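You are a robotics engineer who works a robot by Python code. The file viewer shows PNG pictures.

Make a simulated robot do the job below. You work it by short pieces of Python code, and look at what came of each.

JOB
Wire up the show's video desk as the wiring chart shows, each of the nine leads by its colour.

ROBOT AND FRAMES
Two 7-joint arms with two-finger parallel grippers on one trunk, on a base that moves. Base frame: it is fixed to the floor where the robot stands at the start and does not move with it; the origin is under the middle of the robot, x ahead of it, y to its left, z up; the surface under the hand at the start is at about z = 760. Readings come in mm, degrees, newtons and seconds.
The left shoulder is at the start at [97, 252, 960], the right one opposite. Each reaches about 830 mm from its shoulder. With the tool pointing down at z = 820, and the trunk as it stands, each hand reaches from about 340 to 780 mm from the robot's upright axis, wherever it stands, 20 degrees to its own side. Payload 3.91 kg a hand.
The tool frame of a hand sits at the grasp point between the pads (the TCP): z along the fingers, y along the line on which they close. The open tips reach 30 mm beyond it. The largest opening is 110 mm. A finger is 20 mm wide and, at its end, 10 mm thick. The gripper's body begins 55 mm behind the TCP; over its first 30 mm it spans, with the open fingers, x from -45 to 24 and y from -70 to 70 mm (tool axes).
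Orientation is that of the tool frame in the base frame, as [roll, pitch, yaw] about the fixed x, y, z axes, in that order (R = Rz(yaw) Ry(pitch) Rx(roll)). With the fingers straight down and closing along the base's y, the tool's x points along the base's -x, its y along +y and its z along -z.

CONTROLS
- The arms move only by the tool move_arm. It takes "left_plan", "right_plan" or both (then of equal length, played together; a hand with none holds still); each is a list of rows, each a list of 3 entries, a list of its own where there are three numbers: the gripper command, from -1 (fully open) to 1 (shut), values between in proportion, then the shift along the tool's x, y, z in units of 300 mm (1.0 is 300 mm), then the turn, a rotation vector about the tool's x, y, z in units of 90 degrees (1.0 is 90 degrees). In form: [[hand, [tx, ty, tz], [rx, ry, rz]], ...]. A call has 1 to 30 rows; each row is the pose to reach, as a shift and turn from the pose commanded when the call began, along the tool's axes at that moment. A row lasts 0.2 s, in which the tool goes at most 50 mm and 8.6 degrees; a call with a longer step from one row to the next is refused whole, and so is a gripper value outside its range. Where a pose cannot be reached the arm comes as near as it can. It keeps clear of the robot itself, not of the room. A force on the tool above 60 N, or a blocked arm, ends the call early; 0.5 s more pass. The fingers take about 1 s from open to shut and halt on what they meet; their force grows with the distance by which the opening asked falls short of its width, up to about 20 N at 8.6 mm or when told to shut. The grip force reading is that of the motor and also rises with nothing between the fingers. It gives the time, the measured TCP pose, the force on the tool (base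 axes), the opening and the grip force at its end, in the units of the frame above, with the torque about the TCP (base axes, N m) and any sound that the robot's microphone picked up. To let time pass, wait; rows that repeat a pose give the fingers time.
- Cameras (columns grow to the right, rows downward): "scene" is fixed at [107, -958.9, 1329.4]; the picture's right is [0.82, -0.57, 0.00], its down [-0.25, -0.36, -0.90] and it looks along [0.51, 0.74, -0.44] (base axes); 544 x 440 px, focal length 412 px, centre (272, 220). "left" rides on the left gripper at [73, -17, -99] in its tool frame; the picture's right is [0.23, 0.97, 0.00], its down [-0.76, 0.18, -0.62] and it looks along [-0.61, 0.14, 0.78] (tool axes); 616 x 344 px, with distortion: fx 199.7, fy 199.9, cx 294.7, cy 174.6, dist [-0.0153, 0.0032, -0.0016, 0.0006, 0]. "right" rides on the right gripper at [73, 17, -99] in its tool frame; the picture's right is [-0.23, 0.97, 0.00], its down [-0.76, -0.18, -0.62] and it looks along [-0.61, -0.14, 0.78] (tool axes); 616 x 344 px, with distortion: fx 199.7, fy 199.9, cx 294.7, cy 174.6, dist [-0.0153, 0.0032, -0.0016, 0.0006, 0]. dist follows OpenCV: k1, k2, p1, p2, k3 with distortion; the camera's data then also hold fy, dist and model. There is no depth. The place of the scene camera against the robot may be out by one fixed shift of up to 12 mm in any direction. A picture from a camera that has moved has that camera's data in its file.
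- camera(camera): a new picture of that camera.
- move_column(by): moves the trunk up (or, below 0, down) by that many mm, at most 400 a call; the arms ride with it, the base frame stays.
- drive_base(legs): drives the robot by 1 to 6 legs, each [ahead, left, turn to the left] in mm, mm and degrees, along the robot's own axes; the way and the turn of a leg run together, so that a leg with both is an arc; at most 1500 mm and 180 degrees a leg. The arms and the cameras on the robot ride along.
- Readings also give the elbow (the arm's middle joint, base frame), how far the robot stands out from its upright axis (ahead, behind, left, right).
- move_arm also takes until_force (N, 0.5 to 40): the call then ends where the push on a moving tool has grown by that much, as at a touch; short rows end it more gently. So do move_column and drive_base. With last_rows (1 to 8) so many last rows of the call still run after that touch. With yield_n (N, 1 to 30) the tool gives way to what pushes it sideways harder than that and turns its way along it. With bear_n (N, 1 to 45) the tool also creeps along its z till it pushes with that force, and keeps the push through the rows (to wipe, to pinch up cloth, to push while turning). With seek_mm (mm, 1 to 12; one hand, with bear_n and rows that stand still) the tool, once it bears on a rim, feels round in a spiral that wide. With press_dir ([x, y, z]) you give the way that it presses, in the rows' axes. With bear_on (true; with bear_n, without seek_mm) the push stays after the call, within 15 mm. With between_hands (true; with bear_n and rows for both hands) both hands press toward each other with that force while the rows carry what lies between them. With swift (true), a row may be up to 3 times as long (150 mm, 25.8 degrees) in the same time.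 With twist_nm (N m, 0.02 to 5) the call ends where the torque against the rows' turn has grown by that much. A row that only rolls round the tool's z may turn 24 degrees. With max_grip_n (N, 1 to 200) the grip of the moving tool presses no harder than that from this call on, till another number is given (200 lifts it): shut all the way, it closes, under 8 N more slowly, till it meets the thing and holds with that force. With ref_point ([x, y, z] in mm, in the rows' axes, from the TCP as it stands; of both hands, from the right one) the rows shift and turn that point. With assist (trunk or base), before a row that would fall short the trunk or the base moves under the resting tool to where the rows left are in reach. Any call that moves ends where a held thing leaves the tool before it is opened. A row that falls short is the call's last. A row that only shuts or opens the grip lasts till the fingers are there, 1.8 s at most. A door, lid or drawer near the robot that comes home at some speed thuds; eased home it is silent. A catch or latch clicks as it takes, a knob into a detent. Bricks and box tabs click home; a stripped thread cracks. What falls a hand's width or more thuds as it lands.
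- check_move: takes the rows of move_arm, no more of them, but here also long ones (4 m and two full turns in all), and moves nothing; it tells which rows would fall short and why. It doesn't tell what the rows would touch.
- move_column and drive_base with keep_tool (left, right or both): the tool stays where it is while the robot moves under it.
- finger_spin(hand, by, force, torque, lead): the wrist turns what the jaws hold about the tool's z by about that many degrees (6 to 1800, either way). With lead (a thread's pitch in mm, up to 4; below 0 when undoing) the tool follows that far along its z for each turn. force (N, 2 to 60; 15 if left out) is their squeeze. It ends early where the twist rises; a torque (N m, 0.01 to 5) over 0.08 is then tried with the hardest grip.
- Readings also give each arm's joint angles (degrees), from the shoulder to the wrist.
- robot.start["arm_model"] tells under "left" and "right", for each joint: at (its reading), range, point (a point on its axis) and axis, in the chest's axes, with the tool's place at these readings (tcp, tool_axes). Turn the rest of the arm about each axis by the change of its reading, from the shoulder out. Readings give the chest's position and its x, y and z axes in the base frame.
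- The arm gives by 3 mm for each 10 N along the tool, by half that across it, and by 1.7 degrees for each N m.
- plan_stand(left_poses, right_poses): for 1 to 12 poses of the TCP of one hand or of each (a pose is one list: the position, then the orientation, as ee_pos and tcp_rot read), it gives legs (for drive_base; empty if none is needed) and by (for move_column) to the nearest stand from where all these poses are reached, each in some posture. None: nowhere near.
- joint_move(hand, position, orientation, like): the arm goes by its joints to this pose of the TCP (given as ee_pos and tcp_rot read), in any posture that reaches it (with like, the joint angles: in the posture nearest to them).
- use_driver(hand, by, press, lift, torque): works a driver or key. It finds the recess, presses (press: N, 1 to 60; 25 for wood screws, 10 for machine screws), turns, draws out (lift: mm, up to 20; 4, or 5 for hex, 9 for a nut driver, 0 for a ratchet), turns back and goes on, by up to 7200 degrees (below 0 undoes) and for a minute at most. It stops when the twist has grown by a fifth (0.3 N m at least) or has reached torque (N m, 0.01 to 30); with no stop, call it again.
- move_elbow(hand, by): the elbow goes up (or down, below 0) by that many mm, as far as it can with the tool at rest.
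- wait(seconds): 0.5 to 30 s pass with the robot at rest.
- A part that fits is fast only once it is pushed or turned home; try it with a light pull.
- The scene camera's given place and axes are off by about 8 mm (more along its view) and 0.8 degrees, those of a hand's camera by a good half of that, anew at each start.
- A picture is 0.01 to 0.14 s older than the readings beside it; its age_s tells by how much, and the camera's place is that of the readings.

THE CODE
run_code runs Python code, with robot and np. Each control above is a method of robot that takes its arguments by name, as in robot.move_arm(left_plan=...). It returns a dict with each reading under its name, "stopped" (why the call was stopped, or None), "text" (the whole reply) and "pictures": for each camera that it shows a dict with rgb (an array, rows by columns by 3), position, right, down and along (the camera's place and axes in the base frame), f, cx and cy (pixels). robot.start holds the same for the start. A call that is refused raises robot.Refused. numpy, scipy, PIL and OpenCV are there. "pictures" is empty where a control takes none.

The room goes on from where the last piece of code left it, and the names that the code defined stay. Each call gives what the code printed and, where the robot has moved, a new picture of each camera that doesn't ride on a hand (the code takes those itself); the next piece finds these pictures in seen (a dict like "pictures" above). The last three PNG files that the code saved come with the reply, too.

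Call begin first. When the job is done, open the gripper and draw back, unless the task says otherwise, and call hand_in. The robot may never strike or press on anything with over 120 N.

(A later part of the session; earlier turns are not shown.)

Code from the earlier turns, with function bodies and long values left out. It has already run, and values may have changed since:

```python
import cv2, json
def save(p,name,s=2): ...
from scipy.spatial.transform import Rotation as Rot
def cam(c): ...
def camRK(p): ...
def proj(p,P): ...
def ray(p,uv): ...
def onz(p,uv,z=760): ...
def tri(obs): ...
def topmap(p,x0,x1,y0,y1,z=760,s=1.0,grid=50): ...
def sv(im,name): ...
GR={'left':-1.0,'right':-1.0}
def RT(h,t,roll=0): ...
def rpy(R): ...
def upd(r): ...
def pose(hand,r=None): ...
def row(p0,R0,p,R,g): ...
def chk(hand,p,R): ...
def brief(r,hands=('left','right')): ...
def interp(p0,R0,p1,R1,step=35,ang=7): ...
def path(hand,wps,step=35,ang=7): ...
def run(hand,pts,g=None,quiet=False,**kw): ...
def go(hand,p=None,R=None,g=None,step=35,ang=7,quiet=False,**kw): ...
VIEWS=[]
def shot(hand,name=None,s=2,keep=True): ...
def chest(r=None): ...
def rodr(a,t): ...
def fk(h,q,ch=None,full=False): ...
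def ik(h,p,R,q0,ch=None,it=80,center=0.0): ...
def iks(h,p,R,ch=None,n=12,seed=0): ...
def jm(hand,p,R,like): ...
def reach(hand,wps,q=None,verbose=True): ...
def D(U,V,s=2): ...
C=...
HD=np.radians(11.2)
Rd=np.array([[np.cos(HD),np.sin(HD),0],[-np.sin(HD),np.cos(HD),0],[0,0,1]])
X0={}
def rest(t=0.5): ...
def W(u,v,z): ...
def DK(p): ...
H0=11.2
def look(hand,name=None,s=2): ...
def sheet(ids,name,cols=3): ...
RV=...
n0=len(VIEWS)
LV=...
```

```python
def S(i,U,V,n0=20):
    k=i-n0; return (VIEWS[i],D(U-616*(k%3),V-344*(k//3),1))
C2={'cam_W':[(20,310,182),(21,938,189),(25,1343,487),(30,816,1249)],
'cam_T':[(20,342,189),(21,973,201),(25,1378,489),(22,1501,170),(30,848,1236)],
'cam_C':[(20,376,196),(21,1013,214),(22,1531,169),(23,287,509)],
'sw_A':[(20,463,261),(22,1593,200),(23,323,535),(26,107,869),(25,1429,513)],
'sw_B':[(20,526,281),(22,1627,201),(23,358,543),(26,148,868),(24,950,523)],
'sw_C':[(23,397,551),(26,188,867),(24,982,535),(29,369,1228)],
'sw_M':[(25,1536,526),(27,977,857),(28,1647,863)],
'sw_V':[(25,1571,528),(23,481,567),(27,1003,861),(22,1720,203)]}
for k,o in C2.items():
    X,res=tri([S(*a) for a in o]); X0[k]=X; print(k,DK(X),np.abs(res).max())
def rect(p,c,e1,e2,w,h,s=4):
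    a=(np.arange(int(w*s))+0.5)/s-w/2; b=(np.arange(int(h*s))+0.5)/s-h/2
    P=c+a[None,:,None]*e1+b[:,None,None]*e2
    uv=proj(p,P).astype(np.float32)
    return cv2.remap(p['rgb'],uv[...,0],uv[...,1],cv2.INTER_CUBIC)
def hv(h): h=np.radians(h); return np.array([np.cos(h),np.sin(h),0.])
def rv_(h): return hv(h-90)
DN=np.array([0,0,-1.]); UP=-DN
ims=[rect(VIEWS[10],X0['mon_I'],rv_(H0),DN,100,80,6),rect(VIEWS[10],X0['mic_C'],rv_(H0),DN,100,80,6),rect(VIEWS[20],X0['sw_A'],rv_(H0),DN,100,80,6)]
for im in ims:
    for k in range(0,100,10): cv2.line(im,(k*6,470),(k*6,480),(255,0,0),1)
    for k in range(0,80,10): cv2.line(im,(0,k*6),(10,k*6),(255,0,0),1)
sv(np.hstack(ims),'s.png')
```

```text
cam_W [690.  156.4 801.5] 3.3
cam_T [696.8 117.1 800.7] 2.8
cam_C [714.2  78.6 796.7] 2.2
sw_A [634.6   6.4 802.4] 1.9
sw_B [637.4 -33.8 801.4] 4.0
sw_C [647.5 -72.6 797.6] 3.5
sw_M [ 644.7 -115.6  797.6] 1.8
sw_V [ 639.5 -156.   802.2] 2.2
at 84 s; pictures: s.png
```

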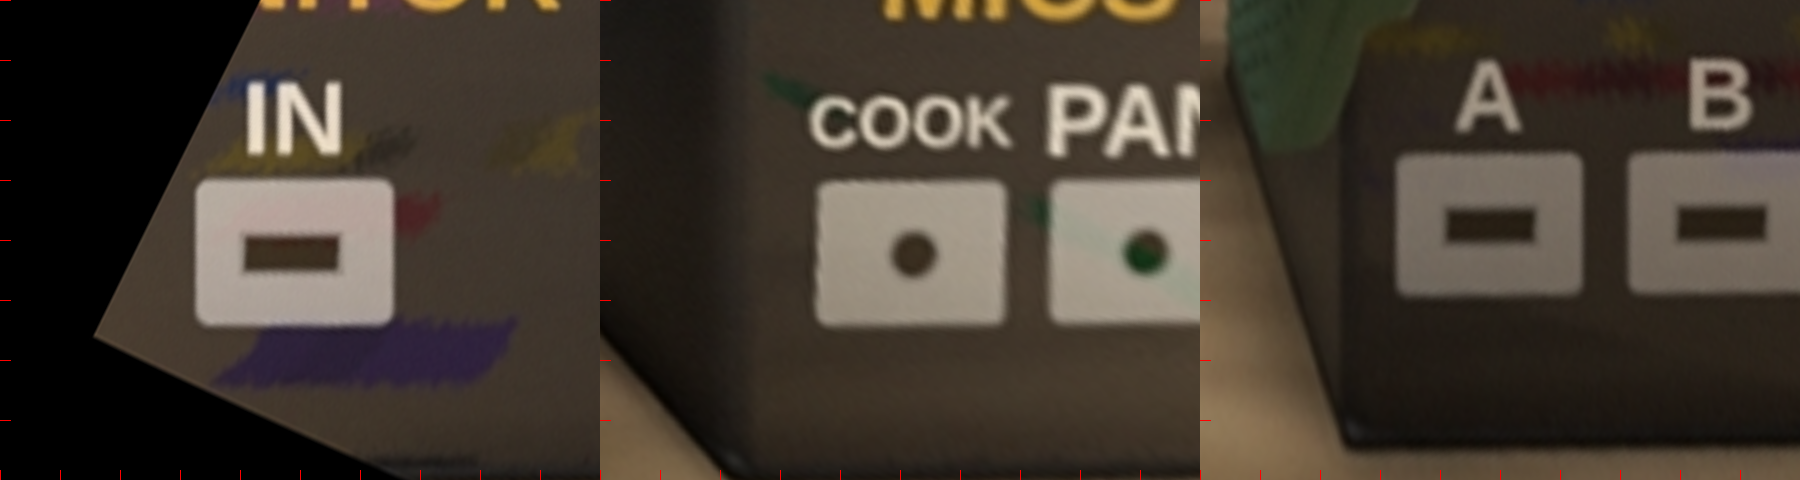

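```python
from scipy.optimize import least_squares
SOCK={'cam':['W','T','C'],'sw':['A','B','C','M','V'],'mon':['I'],'rec':['V','L','R'],'snd':['L','R','1','2'],'mic':['C','P']}
def kind(b,s): return 'h' if b in('cam','sw','mon') or (b=='rec' and s=='V') else 'j'
G={'pitch':39.5,'zs':803.}
# box pose: centre of socket row on the front face (x,y), heading of inward normal
BOX={'cam':np.r_[W(698,117,0)[:2],H0+13],'sw':np.r_[W(639,-74,0)[:2],H0],'mon':np.r_[X0['mon_I'][:2],H0],'rec':np.r_[W(721,-345,0)[:2],H0],'snd':np.r_[W(721,-508,0)[:2],H0],'mic':np.r_[W(581,-581,0)[:2],H0]}
def spos(b,s,B=None,g=None):
    B=BOX[b] if B is None else B; g=g or G
    i=SOCK[b].index(s)-(len(SOCK[b])-1)/2
    return np.r_[B[:2],g['zs']]+rv_(B[2])*i*g['pitch']
CAL={'left':np.zeros(6),'right':np.zeros(6)}
def cc(p,cal=None):
    c=CAL[p['hand']] if cal is None else cal
    R=camRK(p)[0]; q=dict(p)
    q['position']=np.array(p['position'])+R.T@c[:3]
    R2=(R.T@Rot.from_rotvec(np.radians(c[3:6])).as_matrix()).T
    q['right'],q['down'],q['along']=R2
    return q
def templ(k,s=3,blur=0.7):
    a=(np.arange(38*s*4)+.5)/s/4-19;b=(np.arange(29*s*4)+.5)/s/4-14.5
    A,Bq=np.meshgrid(a,b)
    dx=np.maximum(np.abs(A)-14,0);dy=np.maximum(np.abs(Bq)-10,0)
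    T=(np.hypot(dx,dy)<2).astype(np.float32)
    T[((np.abs(A)<7.75)&(np.abs(Bq)<3)) if k=='h' else (np.hypot(A,Bq)<3.75)]=0
    T=cv2.resize(T,(38*s,29*s),interpolation=cv2.INTER_AREA)
    return cv2.GaussianBlur(T,(0,0),blur*s)
TP={k:templ(k) for k in 'hj'}
def subpix(M):
    j,i=np.unravel_index(np.argmax(M),M.shape)
    if not(0<i<M.shape[1]-1 and 0<j<M.shape[0]-1): return i,j,-1
    dx=(M[j,i-1]-M[j,i+1])/(2*(M[j,i-1]-2*M[j,i]+M[j,i+1])+1e-12);dy=(M[j-1,i]-M[j+1,i])/(2*(M[j-1,i]-2*M[j,i]+M[j+1,i])+1e-12)
    return i+dx,j+dy,M[j,i]
def findsock(p,b,s,rad=10):
    q=cc(p);c=spos(b,s);e1=rv_(BOX[b][2])
    d=c-q['position'];dist=np.linalg.norm(d)
    if d@hv(BOX[b][2])/dist<0.4 or d@q['along']/dist<0.4: return None
    uv=proj(q,np.array([c+e1*a+DN*bb for a in(-17,17) for bb in(-13,13)]))
    if uv.min()<1 or uv[:,0].max()>614 or uv[:,1].max()>342: return None
    im=rect(q,c,e1,DN,38+2*rad,29+2*rad,3).min(axis=2).astype(np.float32)
    M=cv2.matchTemplate(im,TP[kind(b,s)],cv2.TM_CCOEFF_NORMED)
    i,j,sc=subpix(M)
    off=np.array([i/3-rad,j/3-rad])
    return proj(q,c+e1*off[0]+DN*off[1]),sc,off
def gather(ids,boxes=SOCK,rad=10,thr=0.88):
    O=[]
    for i in ids:
        for b in boxes:
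            for s in SOCK[b]:
                f=findsock(VIEWS[i],b,s,rad)
                if f and f[1]>thr: O.append((i,b,s,f[0],f[1]))
    return O
def BA(O):
    bs=list(SOCK)
    def un(x): return {'left':x[:6],'right':x[6:12]},{b:x[14+3*i:17+3*i] for i,b in enumerate(bs)},{'pitch':x[12],'zs':x[13]}
    x0=np.r_[CAL['left'],CAL['right'],G['pitch'],G['zs'],np.concatenate([BOX[b] for b in bs])]
    def f(x):
        cal,B,g=un(x); qs={i:cc(VIEWS[i],cal[VIEWS[i]['hand']]) for i in {o[0] for o in O}}
        r=[proj(qs[i],spos(b,s,B[b],g))-uv for i,b,s,uv,sc in O]
        return np.r_[np.ravel(r),x[:3]/20,x[6:9]/20,(B['mon'][2]-H0)]
    s=least_squares(f,x0,loss='soft_l1',f_scale=0.3)
    cal,B,g=un(s.x);CAL.update(cal);BOX.update(B);G.update(g)
    r=f(s.x)[:2*len(O)].reshape(-1,2);print(len(O),'rms',np.sqrt((r**2).mean()),'med',np.median(np.abs(r)))
    return r
np.set_printoptions(precision=2,suppress=True,linewidth=160)
for it in range(3):
    O=gather(range(8,32),rad=10 if it==0 else 4,thr=0.85 if it==0 else 0.9); r=BA(O)
print(CAL,G)
for b in BOX: print(b,DK(np.r_[BOX[b][:2],0]),BOX[b][2],sum(o[1]==b for o in O))
for i in range(8,32):
    m=[k for k,o in enumerate(O) if o[0]==i]
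    if m: print(i,len(m),r[m].mean(0),r[m].std(0))
```

```text
133 rms 0.3732790113927019 med 0.19031523748081725
136 rms 0.38854484632446756 med 0.18885237226200502
136 rms 0.3885804800549826 med 0.18886261825669237
{'left': array([6.54, 2.56, 3.67, 0.04, 0.59, 0.01]), 'right': array([ 1.61, -2.3 ,  0.41, -0.03, -0.35, -0.23])} {'pitch': np.float64(40.049601810339524), 'zs': np.float64(801.097569393675)}
cam [700.46 127.76   0.  ] 20.886829126897187 24
sw [642.85 -64.91   0.  ] 12.176841881881478 62
mon [ 593.5  -288.01    0.  ] 11.2 10
rec [ 709.2  -346.46    0.  ] 32.22279983906698 3
snd [ 723.23 -509.34    0.  ] 10.865682434021007 20
mic [ 581.32 -583.3     0.  ] 11.715706721106379 17
8 2 [0.3  0.23] [0.01 0.  ]
9 2 [0.11 0.24] [0.02 0.03]
10 6 [-0.05 -0.  ] [0.14 0.14]
11 10 [ 0.04 -0.06] [0.43 0.2 ]
12 4 [0.04 0.19] [0.18 0.16]
13 3 [-0.41 -0.77] [0.09 0.12]
14 9 [0.53 0.29] [0.29 0.07]
15 5 [0.04 0.25] [0.16 0.27]
16 8 [-0.05 -0.59] [0.07 0.19]
17 8 [-0.15  0.04] [0.17 0.14]
18 5 [-0.08 -0.2 ] [0.07 0.2 ]
19 7 [-0.09 -0.03] [0.28 0.1 ]
20 5 [-0.01  0.01] [0.08 0.04]
21 2 [ 0.82 -0.11] [0.23 0.03]
22 4 [ 0.72 -0.76] [0.21 0.08]
23 5 [-0.48  0.15] [0.23 0.04]
24 5 [ 0.04 -0.33] [0.08 0.24]
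25 6 [-1.22 -0.07] [0.39 0.11]
26 6 [0.2  0.22] [0.25 0.02]
27 7 [0.51 0.26] [0.2  0.06]
28 6 [ 0.37 -0.06] [0.21 0.05]
29 7 [ 0.11 -0.25] [0.1  0.16]
30 7 [-0.35  0.01] [0.14 0.15]
31 7 [-0.19  0.2 ] [0.07 0.1 ]
at 84 s; pictures: none, as the robot has not moved
```

```python
BOX['rec']=np.r_[W(722,-345.5,0)[:2],H0]
def big(p,s=3,crop=None):
    im=cv2.resize(p['rgb'],None,fx=s,fy=s,interpolation=cv2.INTER_CUBIC)[::-1,::-1].copy()
    return im
def toD(uv,s): 
    uv=np.asarray(uv); return (np.array([615,343])-uv+0.5)*s-0.5
def line3(im,q,A,B,s,col,th=1,n=6):
    P=np.linspace(A,B,n); d=toD(proj(q,P),s)
    cv2.polylines(im,[np.round(d*16).astype(np.int32)],False,col,th,cv2.LINE_AA,4)
def T2B(p,x): return p['tp']+p['tR']@np.asarray(x,float)
def drawfing(im,p,s,w=None):
    q=cc(p); w=p['w'] if w is None else w
    for sg in(-1,1):
        y=sg*w/2
        pts=[(-10,y,-50),(-10,y,30),(10,y,30),(10,y,-50)]
        for a,b in zip(pts,pts[1:]): line3(im,q,T2B(p,a),T2B(p,b),s,(255,255,0))
        line3(im,q,T2B(p,(10,y,30)),T2B(p,(10,y+sg*10,30)),s,(255,255,0))
        line3(im,q,T2B(p,(-10,y,0)),T2B(p,(10,y,0)),s,(255,0,0))
ims=[]
for i in (21,13):
    im=big(VIEWS[i],4); drawfing(im,VIEWS[i],4); ims.append(im[380:1000,600:2200] if i==21 else im[480:1100,400:2000])
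    p=VIEWS[i];print(p['tR'].T@(cc(p)['position']-p['tp']),p['tR'].T@(p['position']-p['tp']))
sv(np.vstack(ims),'s.png')
```

```text
[ 68.68 -10.11 -97.89] [ 71.38 -17.45 -99.16]
[ 73.53  19.38 -97.51] [ 72.39  17.46 -99.27]
at 84 s; pictures: s.png
```

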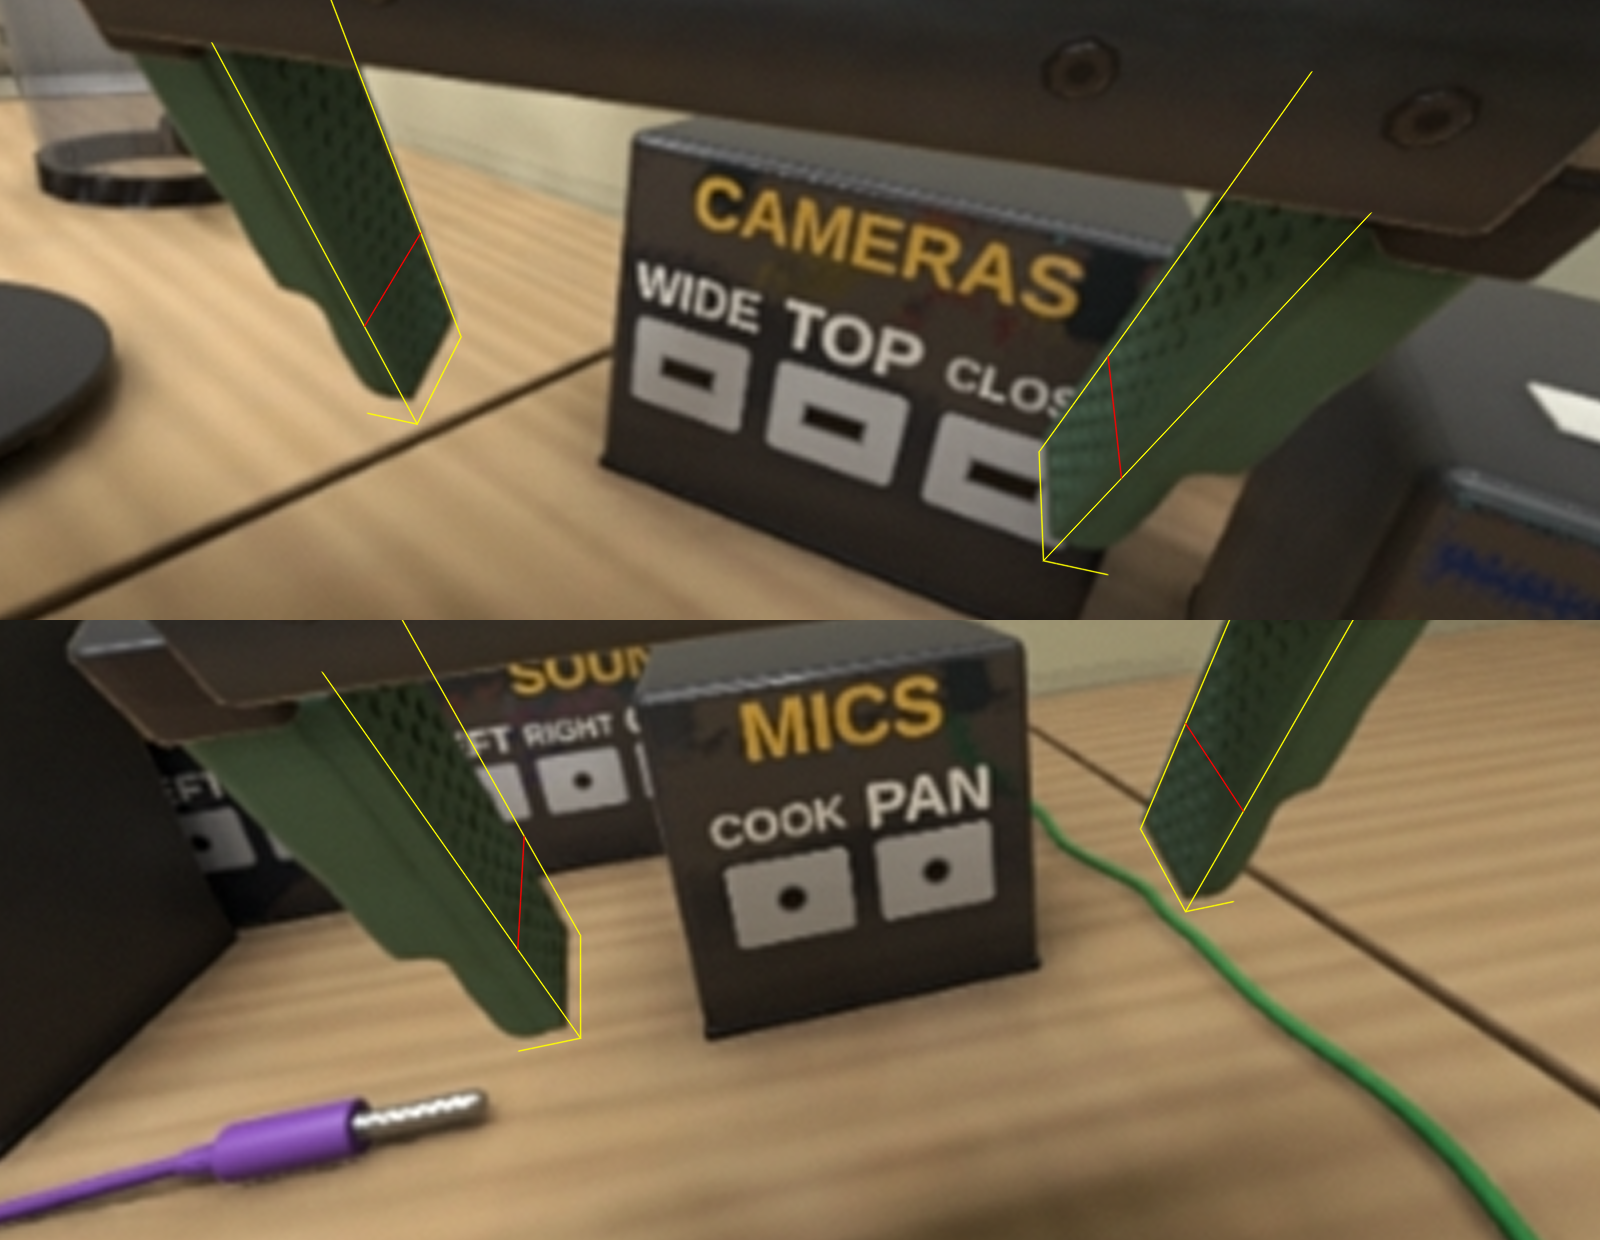

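```python
for i in range(8,32):
    p=VIEWS[i];Rc=camRK(p)[0].T
    M=p['tR'].T@Rc
    if i in(8,20): M0=M
    print(i,p['tR'].T@(p['position']-p['tp']),Rot.from_matrix(M0.T@M).as_rotvec(degrees=True),p['age_s'])
for k in range(4):
    r=rest(); p=cam('left'); print(r['left_ee_pos'],r['left_tcp_rot'],p['position'],p['along'],r['chest position'],r['left_ft_force'])
```

```text
8 [ 74.02  16.93 -99.44] [0. 0. 0.] 0.043
9 [ 73.34  17.19 -98.02] [ 0.13  0.05 -0.07] 0.026
10 [ 72.05  16.82 -98.97] [-0.06  0.08 -0.01] 0.024
11 [ 73.17  18.11 -98.96] [ 0.05 -0.04 -0.03] 0.021
12 [ 73.45  19.06 -99.66] [ 0.03 -0.16 -0.03] 0.034
13 [ 72.39  17.46 -99.27] [ 0.17 -0.15 -0.08] 0.031
14 [  73.4    17.01 -100.15] [ 0.08 -0.02 -0.  ] 0.027
15 [  74.51   19.29 -100.01] [ 0.11 -0.13 -0.06] 0.04
16 [ 73.4   17.61 -98.96] [ 0.13 -0.01 -0.11] 0.037
17 [ 73.8   17.86 -99.38] [ 0.12  0.05 -0.08] 0.034
18 [ 73.4   17.7  -99.32] [ 0.04 -0.15 -0.03] 0.03
19 [ 72.89  16.42 -99.05] [ 0.1  -0.05  0.  ] 0.026
20 [ 71.99 -16.14 -98.26] [0. 0. 0.] 0.039
21 [ 71.38 -17.45 -99.16] [0.05 0.1  0.09] 0.036
22 [  73.36  -15.7  -101.19] [ 0.08 -0.02 -0.01] 0.049
23 [ 74.04 -15.98 -98.31] [0.19 0.22 0.06] 0.029
24 [ 71.23 -17.32 -99.38] [ 0.1  0.2 -0.1] 0.026
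25 [ 73.15 -15.36 -97.16] [-0.    0.23  0.01] 0.022
26 [ 73.87 -18.31 -99.55] [ 0.08 -0.01  0.05] 0.02
27 [  73.29  -16.88 -100.54] [ 0.28 -0.02 -0.01] 0.016
28 [ 73.16 -16.4  -98.48] [-0.06  0.15  0.08] 0.03
29 [ 73.59 -17.48 -99.08] [-0.13  0.17 -0.1 ] 0.026
30 [ 74.82 -16.56 -98.29] [-0.03  0.02  0.01] 0.038
31 [ 72.77 -17.2  -99.28] [ 0.08  0.17 -0.01] 0.049
[459.0, 151.7, 958.0] [-180.0, 25.2, -168.8] [ 355.1  113.1 1017.6] [ 0.84  0.31 -0.45] [81.0, 0.5, 969.1] [0.0, 0.0, 0.8]
[459.0, 151.7, 958.1] [-180.0, 25.2, -168.8] [ 355.1  113.  1017.7] [ 0.84  0.31 -0.45] [81.0, 0.5, 969.1] [0.6, -0.2, 0.2]
[458.9, 151.6, 958.0] [-180.0, 25.2, -168.8] [ 355.   113.  1017.7] [ 0.84  0.31 -0.45] [81.0, 0.5, 969.1] [-0.2, -1.7, -1.2]
[458.9, 151.7, 958.0] [-180.0, 25.2, -168.8] [ 355.1  113.  1017.6] [ 0.84  0.31 -0.45] [81.0, 0.5, 969.1] [0.4, 0.9, -0.5]
at 86 s; pictures: scene
```

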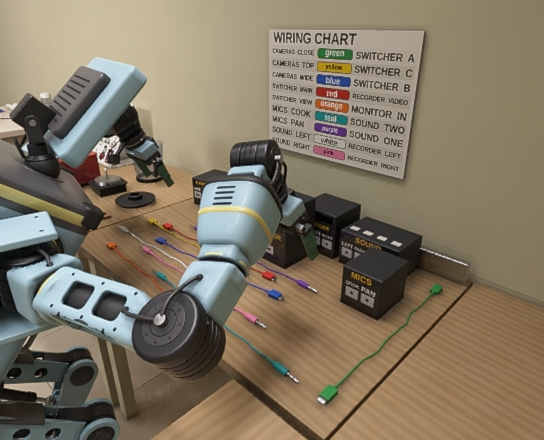

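```python
NOM={}
for h in('left','right'):
    vs=[p for p in VIEWS[8:32] if p['hand']==h]
    NOM[h]=(np.array([73,-17 if h=='left' else 17,-99.]),Rot.from_matrix([p['tR'].T@camRK(p)[0].T for p in vs]).mean().as_matrix())
def blend(p,al):
    if 'raw' not in p: p['raw']=dict(position=p['position'].copy(),Rc=camRK(p)[0].T,tp=p['tp'].copy(),tR=p['tR'].copy())
    w=p['raw'];t,M=NOM[p['hand']]
    R1=w['Rc']@M.T; p1=w['position']-R1@t
    R=Rot.from_matrix([R1,w['tR']]).mean([al+1e-9,1-al+1e-9]).as_matrix(); tp=al*p1+(1-al)*w['tp']
    p['tp'],p['tR']=tp,R; p['position']=tp+R@t; p['right'],p['down'],p['along']=(R@M).T
O=[o for o in O if o[1]!='rec']
recB=BOX['rec'].copy()
for al in(0,0.3,0.5,0.7,1):
    for p in VIEWS[8:32]: blend(p,al)
    print(al,end=' ');r=BA(O); print(CAL)
```

```text
0 133 rms 0.5638320502823422 med 0.27060218106188927
{'left': array([ 6.88, -0.61,  4.74,  0.02,  0.38, -0.04]), 'right': array([-0.13, -5.55,  0.23, -0.06, -0.28, -0.21])}
0.3 133 rms 0.42071561543424335 med 0.2189027560011425
{'left': array([ 6.85,  0.24,  4.42,  0.02,  0.43, -0.01]), 'right': array([ 0.51, -4.3 ,  0.27, -0.01, -0.31, -0.21])}
0.5 133 rms 0.36110362819918873 med 0.17254790842783052
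{'left': array([ 6.66,  0.85,  4.21,  0.01,  0.49, -0.  ]), 'right': array([ 0.99, -3.44,  0.32,  0.03, -0.33, -0.22])}
0.7 133 rms 0.34494060806276566 med 0.1661960332203165
{'left': array([6.5 , 1.53, 4.  , 0.01, 0.55, 0.  ]), 'right': array([ 1.35, -2.76,  0.36,  0.04, -0.35, -0.22])}
1 133 rms 0.3922278637685074 med 0.19714324069745714
{'left': array([6.54, 2.54, 3.67, 0.04, 0.59, 0.01]), 'right': array([ 1.56, -2.34,  0.4 , -0.03, -0.35, -0.23])}
at 86 s; pictures: none, as the robot has not moved
```

```python
for p in VIEWS[8:32]: blend(p,0.65)
r=BA(O); BOX['rec']=recB; print(CAL,G)
BOX0={b:v.copy() for b,v in BOX.items()}
def look(hand,name=None,s=2):
    rest(); p=shot(hand,name,s); blend(p,0.65); return p
def gcmd(w): return float(np.clip(1-2*w/110,-1,1))
def rel(hand,d=(0,0,0),rot=None,g=None,step=35,ang=7,quiet=False,about=None,**kw):
    p0,R0=pose(hand); d=np.array(d,float)
    Rr=np.eye(3) if rot is None else Rot.from_rotvec(np.radians(rot)).as_matrix()
    if about is None: pts=interp(p0,R0,p0+d,Rr@R0,step,ang)
    else:
        rv=Rot.from_matrix(Rr).as_rotvec(); n=max(1,int(np.ceil(max(np.linalg.norm(d+about+Rr@(p0-about)-p0)/step,np.degrees(np.linalg.norm(rv))/ang))))
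        pts=[]
        for k in range(1,n+1):
            Rk=Rot.from_rotvec(rv*k/n).as_matrix(); pts.append((about+Rk@(p0-about)+d*k/n,Rk@R0))
    return run(hand,pts,g,quiet,**kw)
def grip(hand,g,quiet=False,**kw):
    GR[hand]=g; r=upd(robot.move_arm(**{hand+'_plan':[[float(g),[0,0,0],[0,0,0]]]},**kw))
    if not quiet: brief(r,(hand,))
    return r
r=go('right',W(480,-520,830),RT(H0,0),g=1.0)
r=rel('right',[0,0,-25],until_force=3,step=5)
r=rel('right',[0,0,-20],until_force=3,step=2)
r=rest(); brief(r,('right',))
```

```text
133 rms 0.3451440476281702 med 0.16582329376774396
{'left': array([6.52, 1.36, 4.05, 0.01, 0.54, 0.  ]), 'right': array([ 1.29, -2.89,  0.36,  0.04, -0.35, -0.22])} {'pitch': np.float64(40.01219267685011), 'zs': np.float64(800.3143587942598)}
t=87.3 stopped=None
 right p=[571.6, -419.0, 830.8] rpy=[179.9, -0.3, -168.8] F=[0.0, -0.6, 0.0] T=[0.02, 0.02, 0.0] w=0.1 gf=16.1 q=[118.8, 58.6, -65.5, 86.5, 84.2, -106.4, 14.8]
 extra: {"right joints allow a turn about the tool's z of": [150.0, -180.0]}
t=88.7 stopped=None
 right p=[572.4, -418.0, 803.6] rpy=[179.9, -0.1, -168.9] F=[0.2, 0.0, 1.9] T=[-0.02, -0.02, 0.0] w=0.1 gf=15.9 q=[117.5, 59.6, -68.1, 87.5, 84.1, -102.4, 15.1]
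 extra: {"right joints allow a turn about the tool's z of": [160.0, -180.0]}
t=91.2 stopped=stopped in row 10 (right hand): the force on the tool changed by as much as was asked; the commanded pose now lies on the row's line, as far along as the tool got
 right p=[571.6, -418.9, 790.5] rpy=[179.9, -0.1, -168.9] F=[0.1, 0.1, 0.4] T=[0.01, -0.01, 0.01] w=0.1 gf=16.1 q=[115.8, 59.7, -68.2, 87.6, 83.4, -100.9, 14.8]
 extra: {"right joints allow a turn about the tool's z of": [160.0, -180.0], 'stopped in row 10 (right hand)': "the force on the tool changed by as much as was asked; the commanded pose now lies on the row's line, as far along as the tool got"}
t=91.7 stopped=None
 right p=[571.6, -419.0, 790.5] rpy=[179.9, -0.1, -168.9] F=[-0.5, 0.2, 1.0] T=[0.02, -0.02, 0.0] w=0.1 gf=16.0 q=[115.8, 59.7, -68.2, 87.6, 83.4, -100.9, 14.8]
 extra: {'left_mean force': [0.16, -0.19, 0.28], 'right_mean force': [-0.14, 0.26, 0.3]}
at 92 s; pictures: scene
```

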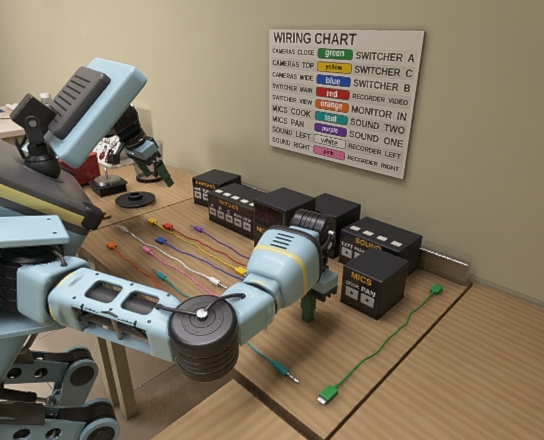

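```python
def mf(hand,t=0.5):
    r=rest(t); return np.array(r[hand+'_mean force'])
r=rel('right',[0,0,-1.5],quiet=True); print(mf('right'),pose('right')[0])
a=look('right','r.png',3)
r=rel('right',[0,0,40],quiet=True)
r=go('right',W(420,-470,1000),RT(H0,-5),g=-1,quiet=True); b=look('right'); brief(r,('right',))
r=go('left',W(400,-30,1000),RT(H0,-5),g=-1,quiet=True); c=look('left'); brief(r,('left',))
def dmap(p,u0,u1,v0,v1,z=770,s=1.0,grid=50):
    q=cc(p) if 'hand' in p else p
    us=u1-(np.arange(int((u1-u0)*s)))/s; vs=v1-(np.arange(int((v1-v0)*s)))/s
    U,V=np.meshgrid(us,vs,indexing='ij')
    P=np.stack([U,V,np.full_like(U,z)],-1)@Rd
    uv=proj(q,P).astype(np.float32)
    im=np.ascontiguousarray(cv2.remap(p['rgb'],uv[...,0],uv[...,1],cv2.INTER_CUBIC))
    if grid:
        ov=im.copy()
        for x in np.arange(np.ceil(u0/grid)*grid,u1,grid):
            r=int(round((u1-x)*s)); cv2.line(ov,(0,r),(im.shape[1],r),(255,255,255),1)
        for y in np.arange(np.ceil(v0/grid)*grid,v1,grid):
            c=int(round((v1-y)*s)); cv2.line(ov,(c,0),(c,im.shape[0]),(255,255,255),1)
        im=cv2.addWeighted(im,0.75,ov,0.25,0)
        for x in np.arange(np.ceil(u0/grid)*grid,u1,grid):
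            r=int(round((u1-x)*s)); cv2.putText(im,str(int(x)),(2,r-2),0,0.4,(255,255,0),1)
        for y in np.arange(np.ceil(v0/grid)*grid,v1,grid):
            c=int(round((v1-y)*s)); cv2.putText(im,str(int(y)),(c+1,10),0,0.4,(255,255,0),1)
    return im
sv(dmap(b,230,880,-800,260,s=1.5),'m1.png');sv(dmap(c,230,880,-800,260,s=1.5),'m2.png')
```

```text
[-1.1  -1.46  3.02] [ 571.6 -418.9  790.5]
t=95.5 stopped=None
 right p=[503.3, -379.0, 1000.0] rpy=[-179.7, -4.7, -168.8] F=[0.2, -0.1, -0.6] T=[0.01, 0.01, 0.01] w=109.4 gf=0.0 q=[162.3, 56.8, -97.5, 89.6, 111.0, -115.6, 24.7]
 extra: {"right joints allow a turn about the tool's z of": [150.0, -190.0]}
t=97.4 stopped=None
 left p=[397.4, 48.1, 1000.7] rpy=[179.9, -5.0, -168.7] F=[-1.0, 0.2, 0.1] T=[0.01, 0.01, 0.01] w=109.8 gf=0.1 q=[155.8, 21.4, -79.5, 103.8, 125.8, -101.7, 100.6]
 extra: {"left joints allow a turn about the tool's z of": [280.0, -70.0]}
at 98 s; pictures: scene, r.png, m1.png, m2.png
```

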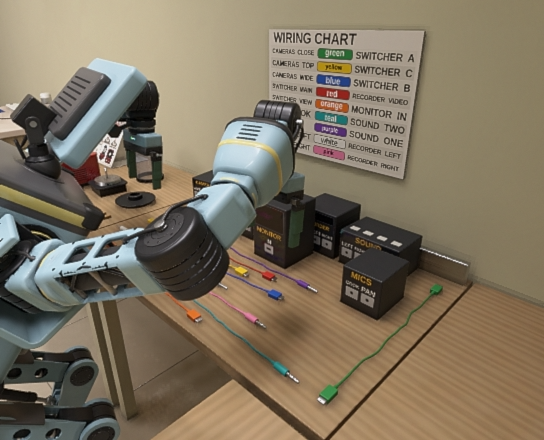

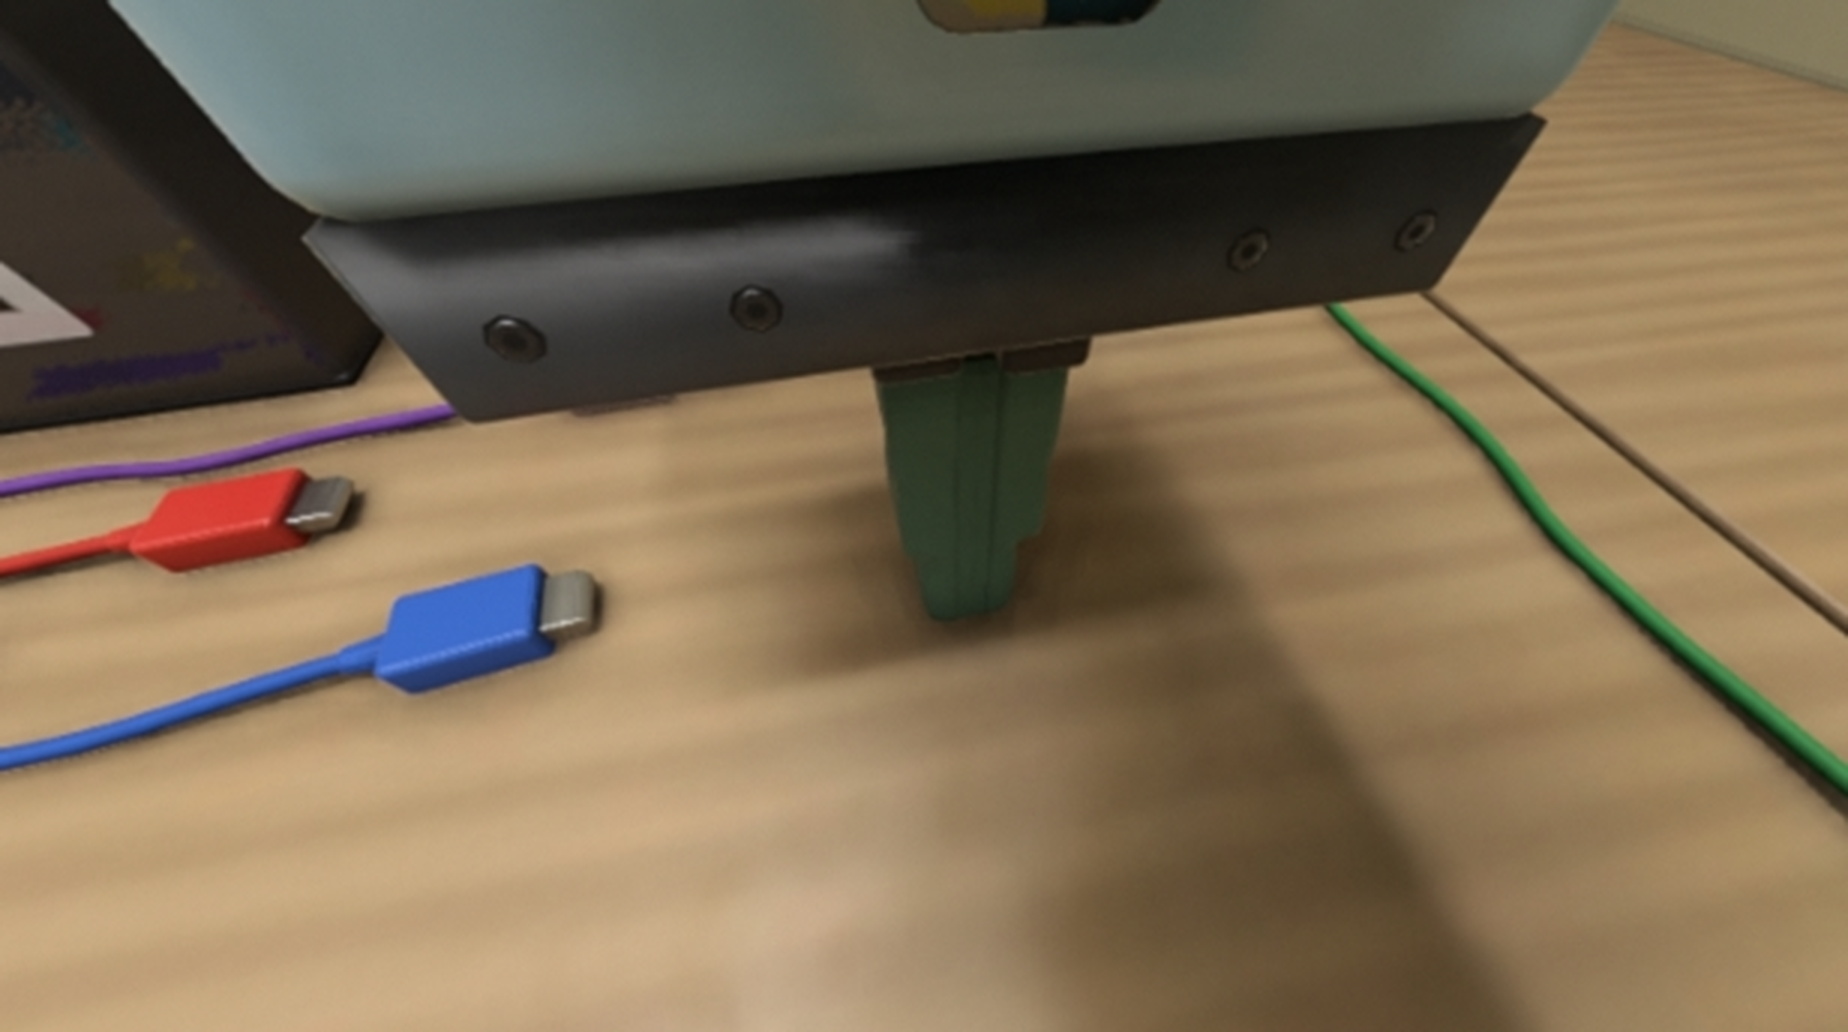

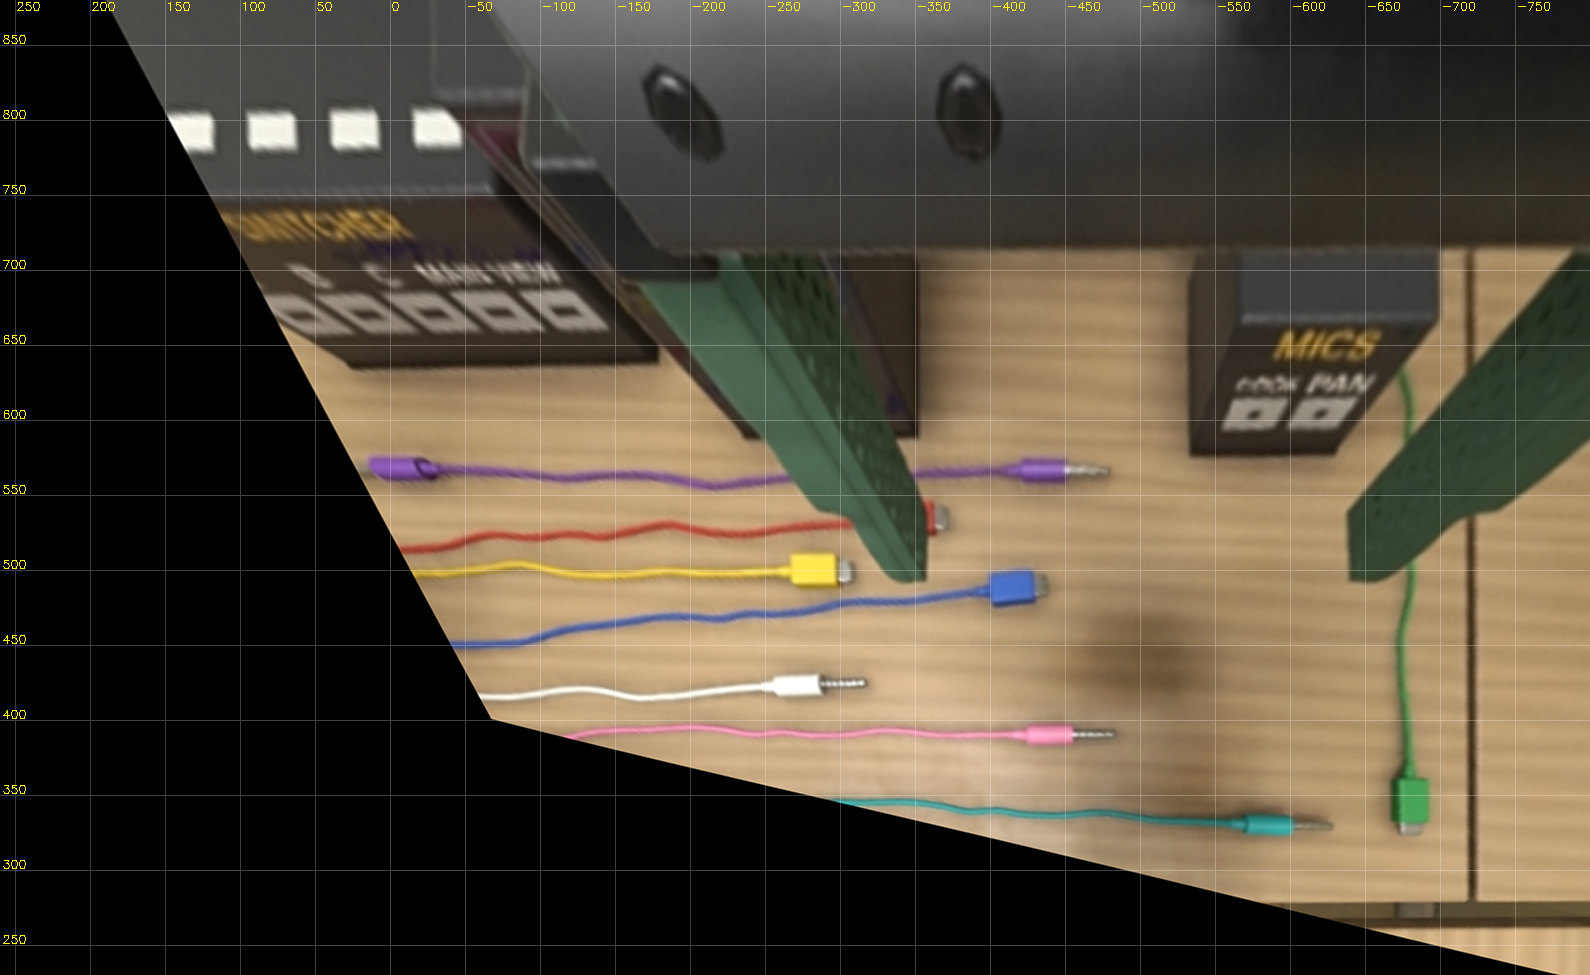

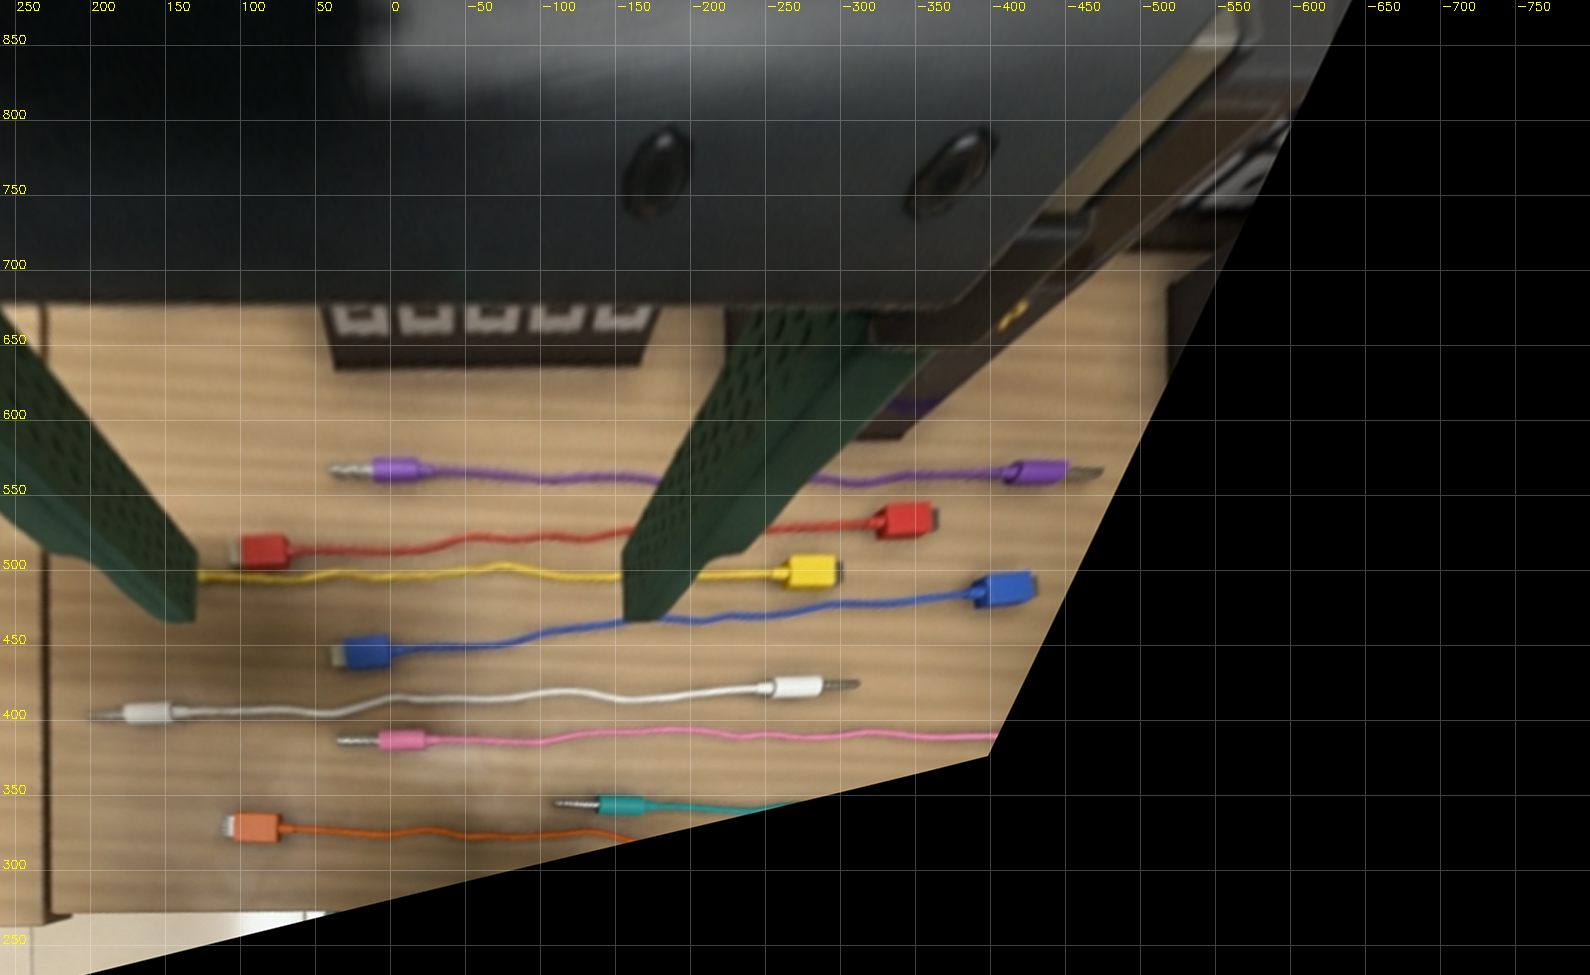

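```python
ZT=765.0
r=go('left',W(450,60,960),RT(H0,25),quiet=True)
Bm=BOX['mic']; cm=np.r_[Bm[:2],0]+hv(Bm[2])*55
Rm=RT(Bm[2],20)
reach('right',[(cm+[0,0,930],Rm),(cm+[0,0,835],Rm)])
r=go('right',cm+[0,0,905]-hv(Bm[2])*20,Rm)
a=look('right')
def drawbox(im,p,s,b,w,hh,dep=110,col=(0,255,255),B=None):
    q=cc(p);B=BOX[b] if B is None else B;c=np.r_[B[:2],ZT];e=rv_(B[2]);f=hv(B[2])
    V=lambda i,j,k:c+e*(i-.5)*w+f*j*dep+UP*k*hh
    for i in(0,1):
        for j in(0,1):
            line3(im,q,V(i,j,0),V(i,j,1),s,col);line3(im,q,V(i,0,j),V(i,1,j),s,col);line3(im,q,V(0,i,j),V(1,i,j),s,col)
DIM={'cam':(128,100),'sw':(208,100),'mon':(118,170),'rec':(128,125),'snd':(168,100),'mic':(96,100)}
im=big(a,3)
for b in DIM: drawbox(im,a,3,b,*DIM[b])
sv(im,'r.png')
a=VIEWS[8];im=big(a,3)
for b in DIM: drawbox(im,a,3,b,*DIM[b])
sv(im,'r2.png')
```

```text
reach err 0.0 margin 2.5 [132.48  41.1  -86.39  44.27  90.66 -77.08  -8.78]
t=101.7 stopped=None
 right p=[717.1, -449.0, 904.4] rpy=[179.9, 19.4, -168.5] F=[-0.3, -0.2, -0.4] T=[-0.01, -0.01, -0.03] w=109.4 gf=0.2 q=[142.6, 43.0, -95.7, 47.9, 97.4, -81.3, -6.8]
 extra: {"right joints allow a turn about the tool's z of": [180.0, -160.0]}
at 102 s; pictures: scene, r.png, r2.png
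```

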